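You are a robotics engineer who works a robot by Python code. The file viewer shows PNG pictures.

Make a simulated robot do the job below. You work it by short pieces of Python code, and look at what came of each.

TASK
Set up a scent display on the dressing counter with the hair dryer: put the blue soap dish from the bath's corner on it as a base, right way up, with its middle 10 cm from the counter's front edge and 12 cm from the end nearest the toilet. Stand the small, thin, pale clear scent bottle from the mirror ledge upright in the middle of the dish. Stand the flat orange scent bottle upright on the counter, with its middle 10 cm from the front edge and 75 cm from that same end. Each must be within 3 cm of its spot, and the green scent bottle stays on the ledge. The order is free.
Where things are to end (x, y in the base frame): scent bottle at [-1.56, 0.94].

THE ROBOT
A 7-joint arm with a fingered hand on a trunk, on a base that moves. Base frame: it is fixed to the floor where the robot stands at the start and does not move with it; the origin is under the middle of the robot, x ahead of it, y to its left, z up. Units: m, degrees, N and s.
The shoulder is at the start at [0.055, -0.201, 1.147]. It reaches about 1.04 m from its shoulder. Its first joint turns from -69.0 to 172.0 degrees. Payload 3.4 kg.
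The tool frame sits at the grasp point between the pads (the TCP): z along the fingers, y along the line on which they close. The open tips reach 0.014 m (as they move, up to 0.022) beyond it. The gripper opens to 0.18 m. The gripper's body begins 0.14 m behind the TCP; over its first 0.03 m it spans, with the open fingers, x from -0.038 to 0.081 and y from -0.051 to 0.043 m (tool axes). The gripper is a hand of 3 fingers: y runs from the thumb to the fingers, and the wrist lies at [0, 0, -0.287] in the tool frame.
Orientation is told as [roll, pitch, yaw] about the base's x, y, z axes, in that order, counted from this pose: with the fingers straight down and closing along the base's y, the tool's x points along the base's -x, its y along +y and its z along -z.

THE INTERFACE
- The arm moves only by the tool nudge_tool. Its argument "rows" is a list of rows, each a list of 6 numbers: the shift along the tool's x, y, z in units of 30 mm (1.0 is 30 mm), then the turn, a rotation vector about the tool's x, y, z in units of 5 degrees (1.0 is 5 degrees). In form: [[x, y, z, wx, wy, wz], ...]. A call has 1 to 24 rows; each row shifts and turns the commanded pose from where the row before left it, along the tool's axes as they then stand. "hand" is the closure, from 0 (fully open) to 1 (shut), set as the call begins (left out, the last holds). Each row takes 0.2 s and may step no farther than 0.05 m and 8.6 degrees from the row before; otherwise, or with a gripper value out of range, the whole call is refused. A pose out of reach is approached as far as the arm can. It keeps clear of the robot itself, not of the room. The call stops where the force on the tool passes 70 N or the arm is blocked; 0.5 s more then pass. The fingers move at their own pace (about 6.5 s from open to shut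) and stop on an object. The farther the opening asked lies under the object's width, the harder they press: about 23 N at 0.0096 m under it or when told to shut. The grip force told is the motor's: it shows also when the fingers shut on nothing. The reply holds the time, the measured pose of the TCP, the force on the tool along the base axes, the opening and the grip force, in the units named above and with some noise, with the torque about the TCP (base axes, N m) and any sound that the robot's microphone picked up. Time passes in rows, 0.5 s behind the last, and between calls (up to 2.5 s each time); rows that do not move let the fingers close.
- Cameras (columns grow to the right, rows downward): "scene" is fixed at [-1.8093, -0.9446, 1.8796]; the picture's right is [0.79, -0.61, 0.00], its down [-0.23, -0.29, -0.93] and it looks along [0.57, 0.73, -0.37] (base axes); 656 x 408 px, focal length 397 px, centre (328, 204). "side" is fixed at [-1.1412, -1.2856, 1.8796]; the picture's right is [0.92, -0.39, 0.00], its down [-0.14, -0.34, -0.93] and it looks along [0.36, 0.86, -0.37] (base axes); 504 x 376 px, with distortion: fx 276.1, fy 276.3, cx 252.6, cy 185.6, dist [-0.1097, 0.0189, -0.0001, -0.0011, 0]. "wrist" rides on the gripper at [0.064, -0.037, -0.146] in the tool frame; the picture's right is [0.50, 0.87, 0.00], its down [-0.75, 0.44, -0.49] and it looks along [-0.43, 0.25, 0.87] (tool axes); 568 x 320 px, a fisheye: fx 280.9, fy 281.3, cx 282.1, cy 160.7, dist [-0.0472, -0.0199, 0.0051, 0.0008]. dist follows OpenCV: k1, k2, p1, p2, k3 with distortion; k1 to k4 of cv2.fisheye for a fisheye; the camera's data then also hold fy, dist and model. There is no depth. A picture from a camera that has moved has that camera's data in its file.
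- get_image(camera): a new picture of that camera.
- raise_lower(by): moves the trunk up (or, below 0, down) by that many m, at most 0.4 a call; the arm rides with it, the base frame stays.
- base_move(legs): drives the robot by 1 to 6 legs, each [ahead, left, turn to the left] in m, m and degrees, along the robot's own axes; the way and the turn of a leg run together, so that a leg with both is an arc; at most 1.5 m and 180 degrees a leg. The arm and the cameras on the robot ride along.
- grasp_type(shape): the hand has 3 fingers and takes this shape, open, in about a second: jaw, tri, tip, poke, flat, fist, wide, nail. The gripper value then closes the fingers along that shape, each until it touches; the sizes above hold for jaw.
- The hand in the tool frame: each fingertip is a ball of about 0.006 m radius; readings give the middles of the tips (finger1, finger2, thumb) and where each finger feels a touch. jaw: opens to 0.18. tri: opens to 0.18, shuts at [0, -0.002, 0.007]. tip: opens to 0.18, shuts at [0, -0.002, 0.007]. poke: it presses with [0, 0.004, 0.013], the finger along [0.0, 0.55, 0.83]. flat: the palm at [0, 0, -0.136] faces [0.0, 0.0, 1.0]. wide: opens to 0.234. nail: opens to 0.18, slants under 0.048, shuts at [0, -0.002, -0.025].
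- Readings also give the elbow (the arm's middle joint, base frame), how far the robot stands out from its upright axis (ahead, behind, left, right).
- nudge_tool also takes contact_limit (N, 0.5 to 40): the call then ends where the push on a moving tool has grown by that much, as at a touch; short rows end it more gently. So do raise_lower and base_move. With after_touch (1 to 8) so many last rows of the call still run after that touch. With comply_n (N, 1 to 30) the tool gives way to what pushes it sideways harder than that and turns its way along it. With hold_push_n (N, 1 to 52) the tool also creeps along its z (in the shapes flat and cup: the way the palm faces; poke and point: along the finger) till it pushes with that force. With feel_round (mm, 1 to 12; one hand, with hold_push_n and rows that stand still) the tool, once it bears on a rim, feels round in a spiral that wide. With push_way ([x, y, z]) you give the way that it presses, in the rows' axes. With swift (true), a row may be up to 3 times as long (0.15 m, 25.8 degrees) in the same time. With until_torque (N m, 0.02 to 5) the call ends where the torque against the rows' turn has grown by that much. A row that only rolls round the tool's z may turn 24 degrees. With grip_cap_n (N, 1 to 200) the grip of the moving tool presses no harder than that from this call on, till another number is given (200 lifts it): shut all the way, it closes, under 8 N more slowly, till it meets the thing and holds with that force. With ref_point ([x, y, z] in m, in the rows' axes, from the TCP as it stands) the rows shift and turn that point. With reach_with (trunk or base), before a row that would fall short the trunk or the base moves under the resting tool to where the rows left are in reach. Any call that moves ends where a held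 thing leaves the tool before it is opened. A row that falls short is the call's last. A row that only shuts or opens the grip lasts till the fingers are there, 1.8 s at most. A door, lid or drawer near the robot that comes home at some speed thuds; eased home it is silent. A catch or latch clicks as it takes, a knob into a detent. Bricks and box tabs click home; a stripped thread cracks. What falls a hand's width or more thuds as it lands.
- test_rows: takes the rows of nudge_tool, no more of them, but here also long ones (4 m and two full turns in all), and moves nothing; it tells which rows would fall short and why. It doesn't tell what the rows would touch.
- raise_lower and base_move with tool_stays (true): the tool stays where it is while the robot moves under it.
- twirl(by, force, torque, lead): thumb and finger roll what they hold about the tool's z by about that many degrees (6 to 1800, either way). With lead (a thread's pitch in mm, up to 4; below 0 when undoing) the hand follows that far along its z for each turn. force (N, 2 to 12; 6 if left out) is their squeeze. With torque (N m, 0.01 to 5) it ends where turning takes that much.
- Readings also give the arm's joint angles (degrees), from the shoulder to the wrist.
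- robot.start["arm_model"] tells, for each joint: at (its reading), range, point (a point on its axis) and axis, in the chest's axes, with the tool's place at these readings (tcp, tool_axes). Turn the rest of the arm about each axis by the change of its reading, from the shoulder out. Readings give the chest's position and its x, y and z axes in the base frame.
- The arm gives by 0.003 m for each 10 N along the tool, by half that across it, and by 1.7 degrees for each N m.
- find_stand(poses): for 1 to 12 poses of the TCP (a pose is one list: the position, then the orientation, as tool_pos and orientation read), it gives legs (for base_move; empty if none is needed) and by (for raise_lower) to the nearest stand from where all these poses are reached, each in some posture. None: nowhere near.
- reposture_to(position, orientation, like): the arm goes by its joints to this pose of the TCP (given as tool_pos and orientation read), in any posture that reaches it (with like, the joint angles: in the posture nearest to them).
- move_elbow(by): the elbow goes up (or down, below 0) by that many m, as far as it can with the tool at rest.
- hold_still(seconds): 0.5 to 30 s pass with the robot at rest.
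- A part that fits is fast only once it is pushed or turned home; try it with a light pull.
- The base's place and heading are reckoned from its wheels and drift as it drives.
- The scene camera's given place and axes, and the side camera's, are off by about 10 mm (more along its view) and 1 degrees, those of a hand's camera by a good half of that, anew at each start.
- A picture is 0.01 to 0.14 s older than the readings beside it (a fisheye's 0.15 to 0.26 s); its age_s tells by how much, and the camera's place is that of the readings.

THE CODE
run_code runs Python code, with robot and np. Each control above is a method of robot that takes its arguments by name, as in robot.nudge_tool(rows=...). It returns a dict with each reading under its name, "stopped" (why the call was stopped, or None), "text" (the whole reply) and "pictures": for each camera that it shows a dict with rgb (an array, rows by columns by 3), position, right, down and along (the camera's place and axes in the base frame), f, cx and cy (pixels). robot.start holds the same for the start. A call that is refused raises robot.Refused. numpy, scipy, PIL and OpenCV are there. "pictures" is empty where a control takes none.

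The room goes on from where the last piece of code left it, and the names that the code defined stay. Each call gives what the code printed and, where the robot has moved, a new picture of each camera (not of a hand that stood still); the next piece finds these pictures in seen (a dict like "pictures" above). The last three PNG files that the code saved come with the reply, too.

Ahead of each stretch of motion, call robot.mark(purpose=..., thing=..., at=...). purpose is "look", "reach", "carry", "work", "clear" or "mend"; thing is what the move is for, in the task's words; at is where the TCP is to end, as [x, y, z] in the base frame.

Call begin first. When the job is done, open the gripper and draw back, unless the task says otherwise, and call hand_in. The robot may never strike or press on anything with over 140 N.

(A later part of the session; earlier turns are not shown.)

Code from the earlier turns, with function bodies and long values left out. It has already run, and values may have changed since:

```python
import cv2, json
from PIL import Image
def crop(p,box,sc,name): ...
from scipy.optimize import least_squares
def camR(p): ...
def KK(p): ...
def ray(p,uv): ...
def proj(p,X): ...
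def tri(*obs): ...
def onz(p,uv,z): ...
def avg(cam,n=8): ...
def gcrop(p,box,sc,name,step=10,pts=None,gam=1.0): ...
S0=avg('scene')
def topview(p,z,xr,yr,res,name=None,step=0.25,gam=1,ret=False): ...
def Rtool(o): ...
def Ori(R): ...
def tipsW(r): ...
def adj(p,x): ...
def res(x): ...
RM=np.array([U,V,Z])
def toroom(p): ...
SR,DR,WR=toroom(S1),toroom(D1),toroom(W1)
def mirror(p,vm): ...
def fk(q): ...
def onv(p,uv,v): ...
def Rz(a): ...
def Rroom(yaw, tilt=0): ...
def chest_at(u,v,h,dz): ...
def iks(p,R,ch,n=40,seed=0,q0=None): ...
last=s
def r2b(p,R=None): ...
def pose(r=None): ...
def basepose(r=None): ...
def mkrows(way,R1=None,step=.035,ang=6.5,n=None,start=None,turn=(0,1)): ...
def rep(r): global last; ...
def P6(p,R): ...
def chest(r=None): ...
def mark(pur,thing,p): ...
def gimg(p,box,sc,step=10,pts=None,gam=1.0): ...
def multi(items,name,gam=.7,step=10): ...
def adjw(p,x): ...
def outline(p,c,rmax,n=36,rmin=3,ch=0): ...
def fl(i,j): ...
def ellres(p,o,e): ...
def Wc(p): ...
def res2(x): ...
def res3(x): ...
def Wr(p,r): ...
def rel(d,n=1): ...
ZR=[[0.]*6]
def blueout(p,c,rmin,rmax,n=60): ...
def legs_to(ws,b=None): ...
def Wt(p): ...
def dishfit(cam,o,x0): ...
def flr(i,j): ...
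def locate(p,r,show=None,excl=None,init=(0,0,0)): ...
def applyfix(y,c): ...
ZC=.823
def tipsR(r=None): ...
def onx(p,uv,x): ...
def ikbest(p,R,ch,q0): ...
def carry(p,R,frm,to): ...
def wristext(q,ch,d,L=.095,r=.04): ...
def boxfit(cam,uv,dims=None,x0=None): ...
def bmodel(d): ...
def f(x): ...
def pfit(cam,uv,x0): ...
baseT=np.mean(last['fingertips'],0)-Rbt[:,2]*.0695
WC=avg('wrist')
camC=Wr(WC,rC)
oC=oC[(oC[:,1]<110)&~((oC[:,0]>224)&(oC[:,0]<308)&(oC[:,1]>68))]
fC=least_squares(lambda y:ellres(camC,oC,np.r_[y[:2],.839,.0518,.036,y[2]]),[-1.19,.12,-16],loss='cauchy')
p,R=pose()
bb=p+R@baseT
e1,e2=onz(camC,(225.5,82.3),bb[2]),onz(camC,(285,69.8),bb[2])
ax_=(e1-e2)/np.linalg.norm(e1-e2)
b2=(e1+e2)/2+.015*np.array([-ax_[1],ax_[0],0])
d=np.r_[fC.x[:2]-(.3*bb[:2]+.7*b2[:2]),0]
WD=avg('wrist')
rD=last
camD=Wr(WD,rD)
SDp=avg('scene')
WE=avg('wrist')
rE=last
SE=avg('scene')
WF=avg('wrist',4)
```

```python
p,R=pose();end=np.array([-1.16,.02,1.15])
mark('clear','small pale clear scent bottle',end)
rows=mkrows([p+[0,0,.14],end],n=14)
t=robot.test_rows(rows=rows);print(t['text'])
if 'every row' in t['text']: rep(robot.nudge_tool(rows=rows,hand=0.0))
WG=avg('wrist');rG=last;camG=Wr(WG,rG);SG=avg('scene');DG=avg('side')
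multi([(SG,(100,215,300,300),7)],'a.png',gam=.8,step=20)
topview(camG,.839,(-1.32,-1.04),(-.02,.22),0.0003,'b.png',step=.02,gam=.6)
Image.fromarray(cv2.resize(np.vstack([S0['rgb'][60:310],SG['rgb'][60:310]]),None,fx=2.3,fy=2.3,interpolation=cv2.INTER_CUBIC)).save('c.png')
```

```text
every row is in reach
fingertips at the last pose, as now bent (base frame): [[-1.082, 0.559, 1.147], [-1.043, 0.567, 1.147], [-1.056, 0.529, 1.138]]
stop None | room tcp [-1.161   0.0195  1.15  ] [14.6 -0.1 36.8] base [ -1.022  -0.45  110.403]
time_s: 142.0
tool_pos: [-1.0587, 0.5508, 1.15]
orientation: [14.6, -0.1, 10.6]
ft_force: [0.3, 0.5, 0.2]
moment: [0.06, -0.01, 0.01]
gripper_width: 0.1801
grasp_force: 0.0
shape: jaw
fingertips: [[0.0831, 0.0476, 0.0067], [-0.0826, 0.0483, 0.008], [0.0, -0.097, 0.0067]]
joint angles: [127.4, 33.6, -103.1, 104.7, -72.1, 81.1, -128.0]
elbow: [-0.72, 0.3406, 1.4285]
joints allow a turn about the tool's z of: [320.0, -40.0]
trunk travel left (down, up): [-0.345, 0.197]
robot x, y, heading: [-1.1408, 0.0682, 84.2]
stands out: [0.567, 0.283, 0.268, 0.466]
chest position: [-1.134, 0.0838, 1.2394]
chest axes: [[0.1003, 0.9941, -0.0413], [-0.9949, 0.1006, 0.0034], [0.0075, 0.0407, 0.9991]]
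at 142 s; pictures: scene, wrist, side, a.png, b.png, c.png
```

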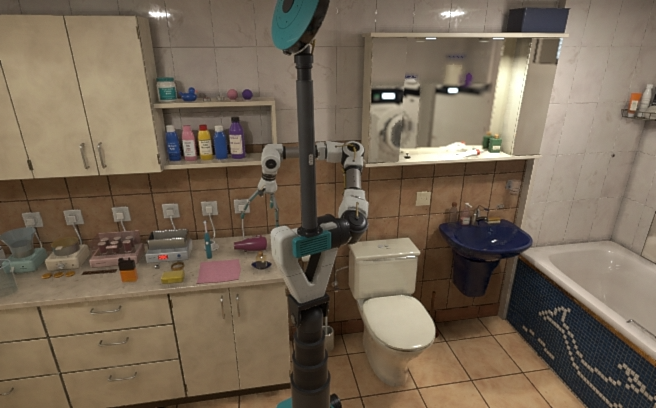

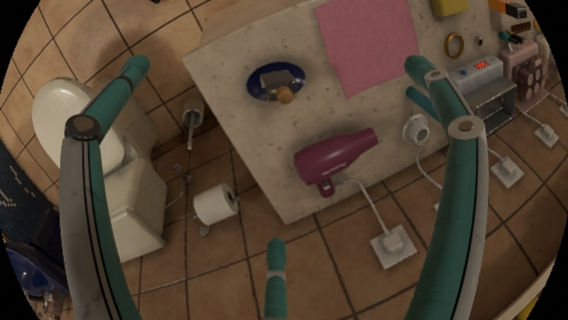

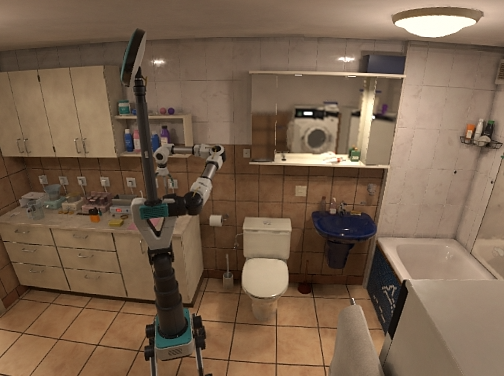

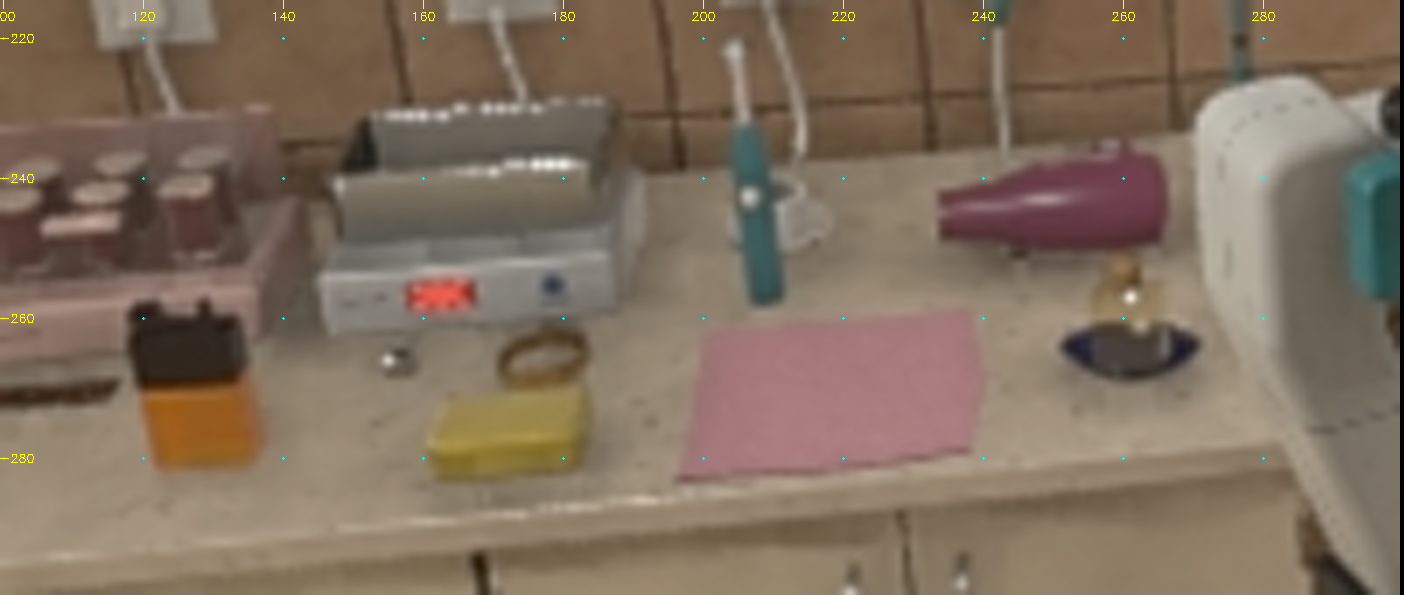

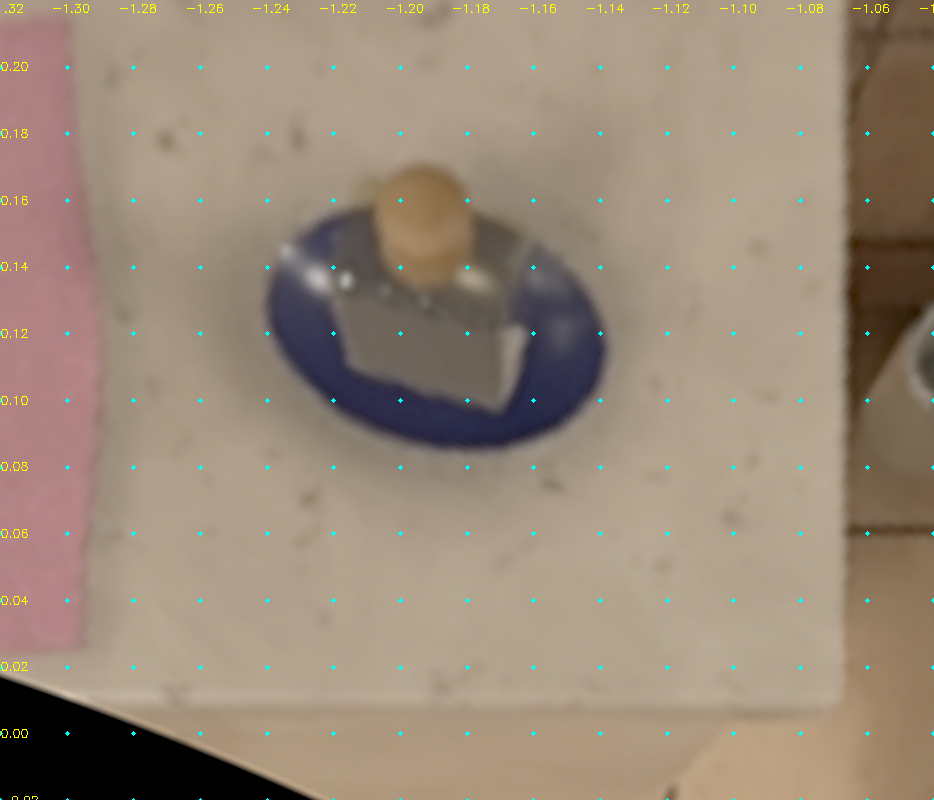

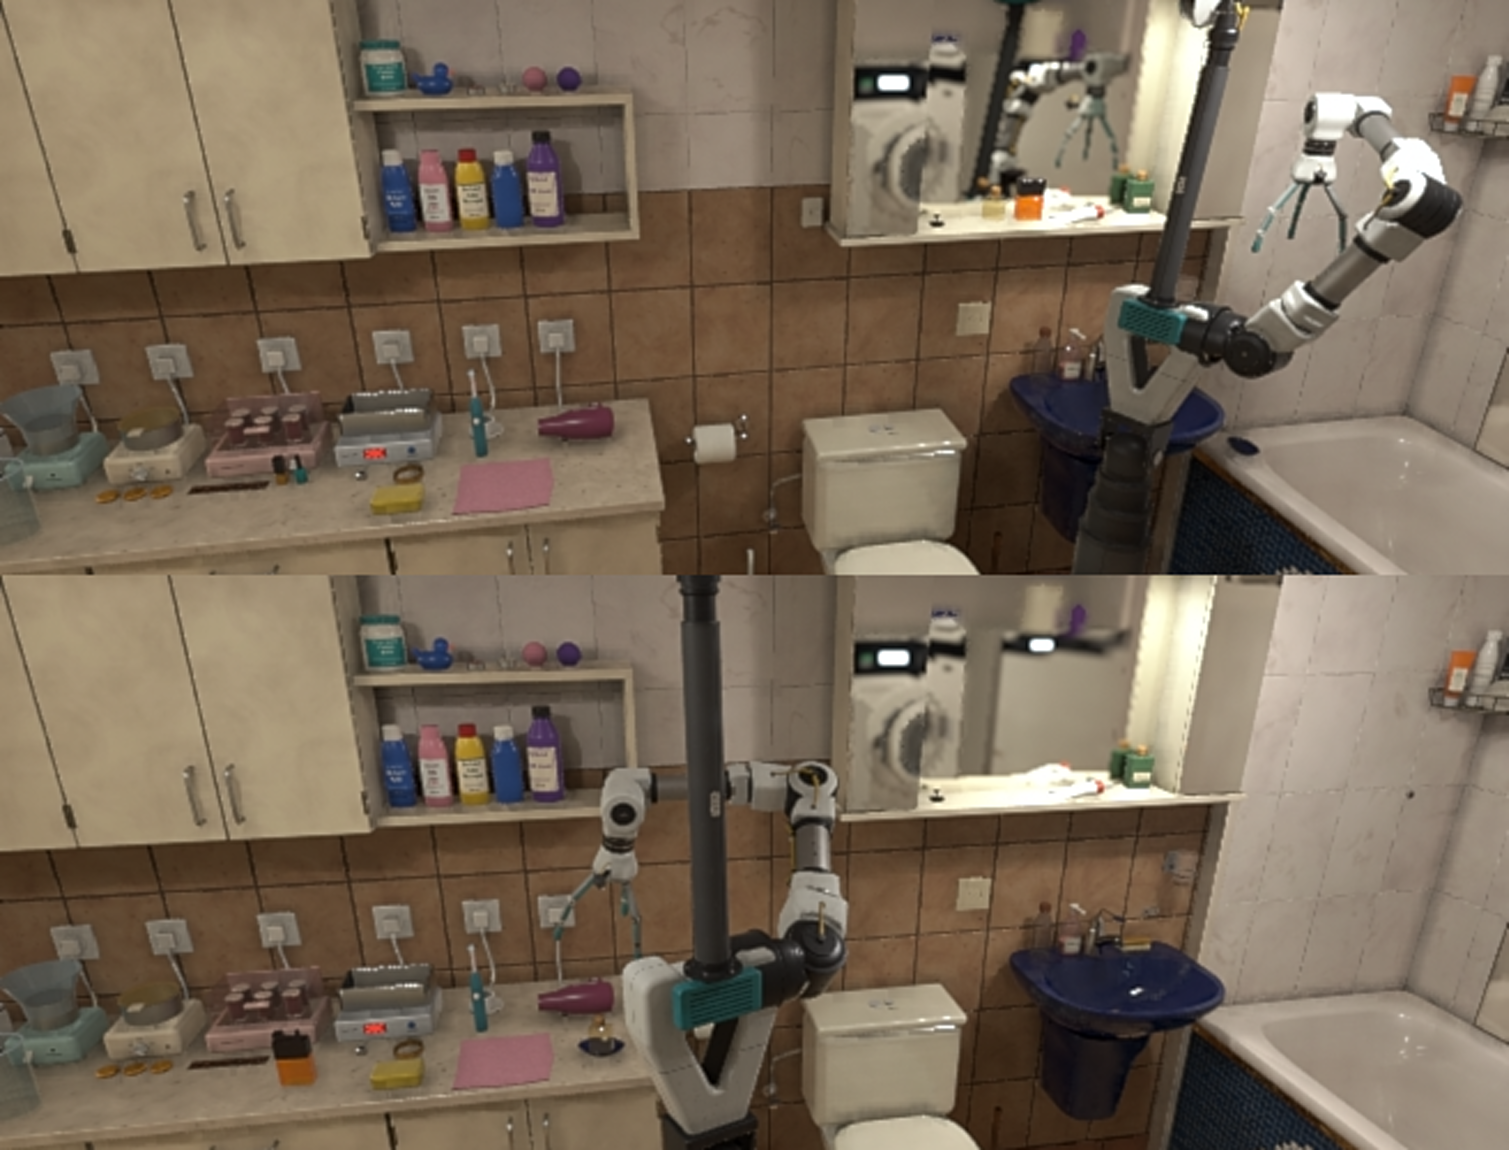

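```python
cor=onz(camG,proj(camG,[-1.066,.008,.839]),ZC);dish=np.array([-1.189,.122,.839])
print('dish from end, front',cor[0]-dish[0],dish[1]-cor[1])
cap=onz(camG,proj(camG,[-1.193,.1568,.839]),.832+.076);print('cap over dish middle',cap[:2]-dish[:2])
ob_=(onz(SR,(121.7,281.5),ZC)+onz(SR,(136,280.8),ZC))/2+[0,.0155,0];print('orange',ob_,RM.T@ob_,'from end, front',cor[0]-ob_[0],ob_[1]-cor[1])
```

```text
dish from end, front 0.12669901711418508 0.1111371290531291
cap over dish middle [-0.0003 -0.0006]
orange [-1.8189  0.1127  0.823 ] [-1.5628  0.9374  0.823 ] from end, front 0.7566218458676763 0.10180943490757646
at 142 s; pictures: none, as the robot has not moved
```

Request:
hand_in()

```text
Handed in.
```

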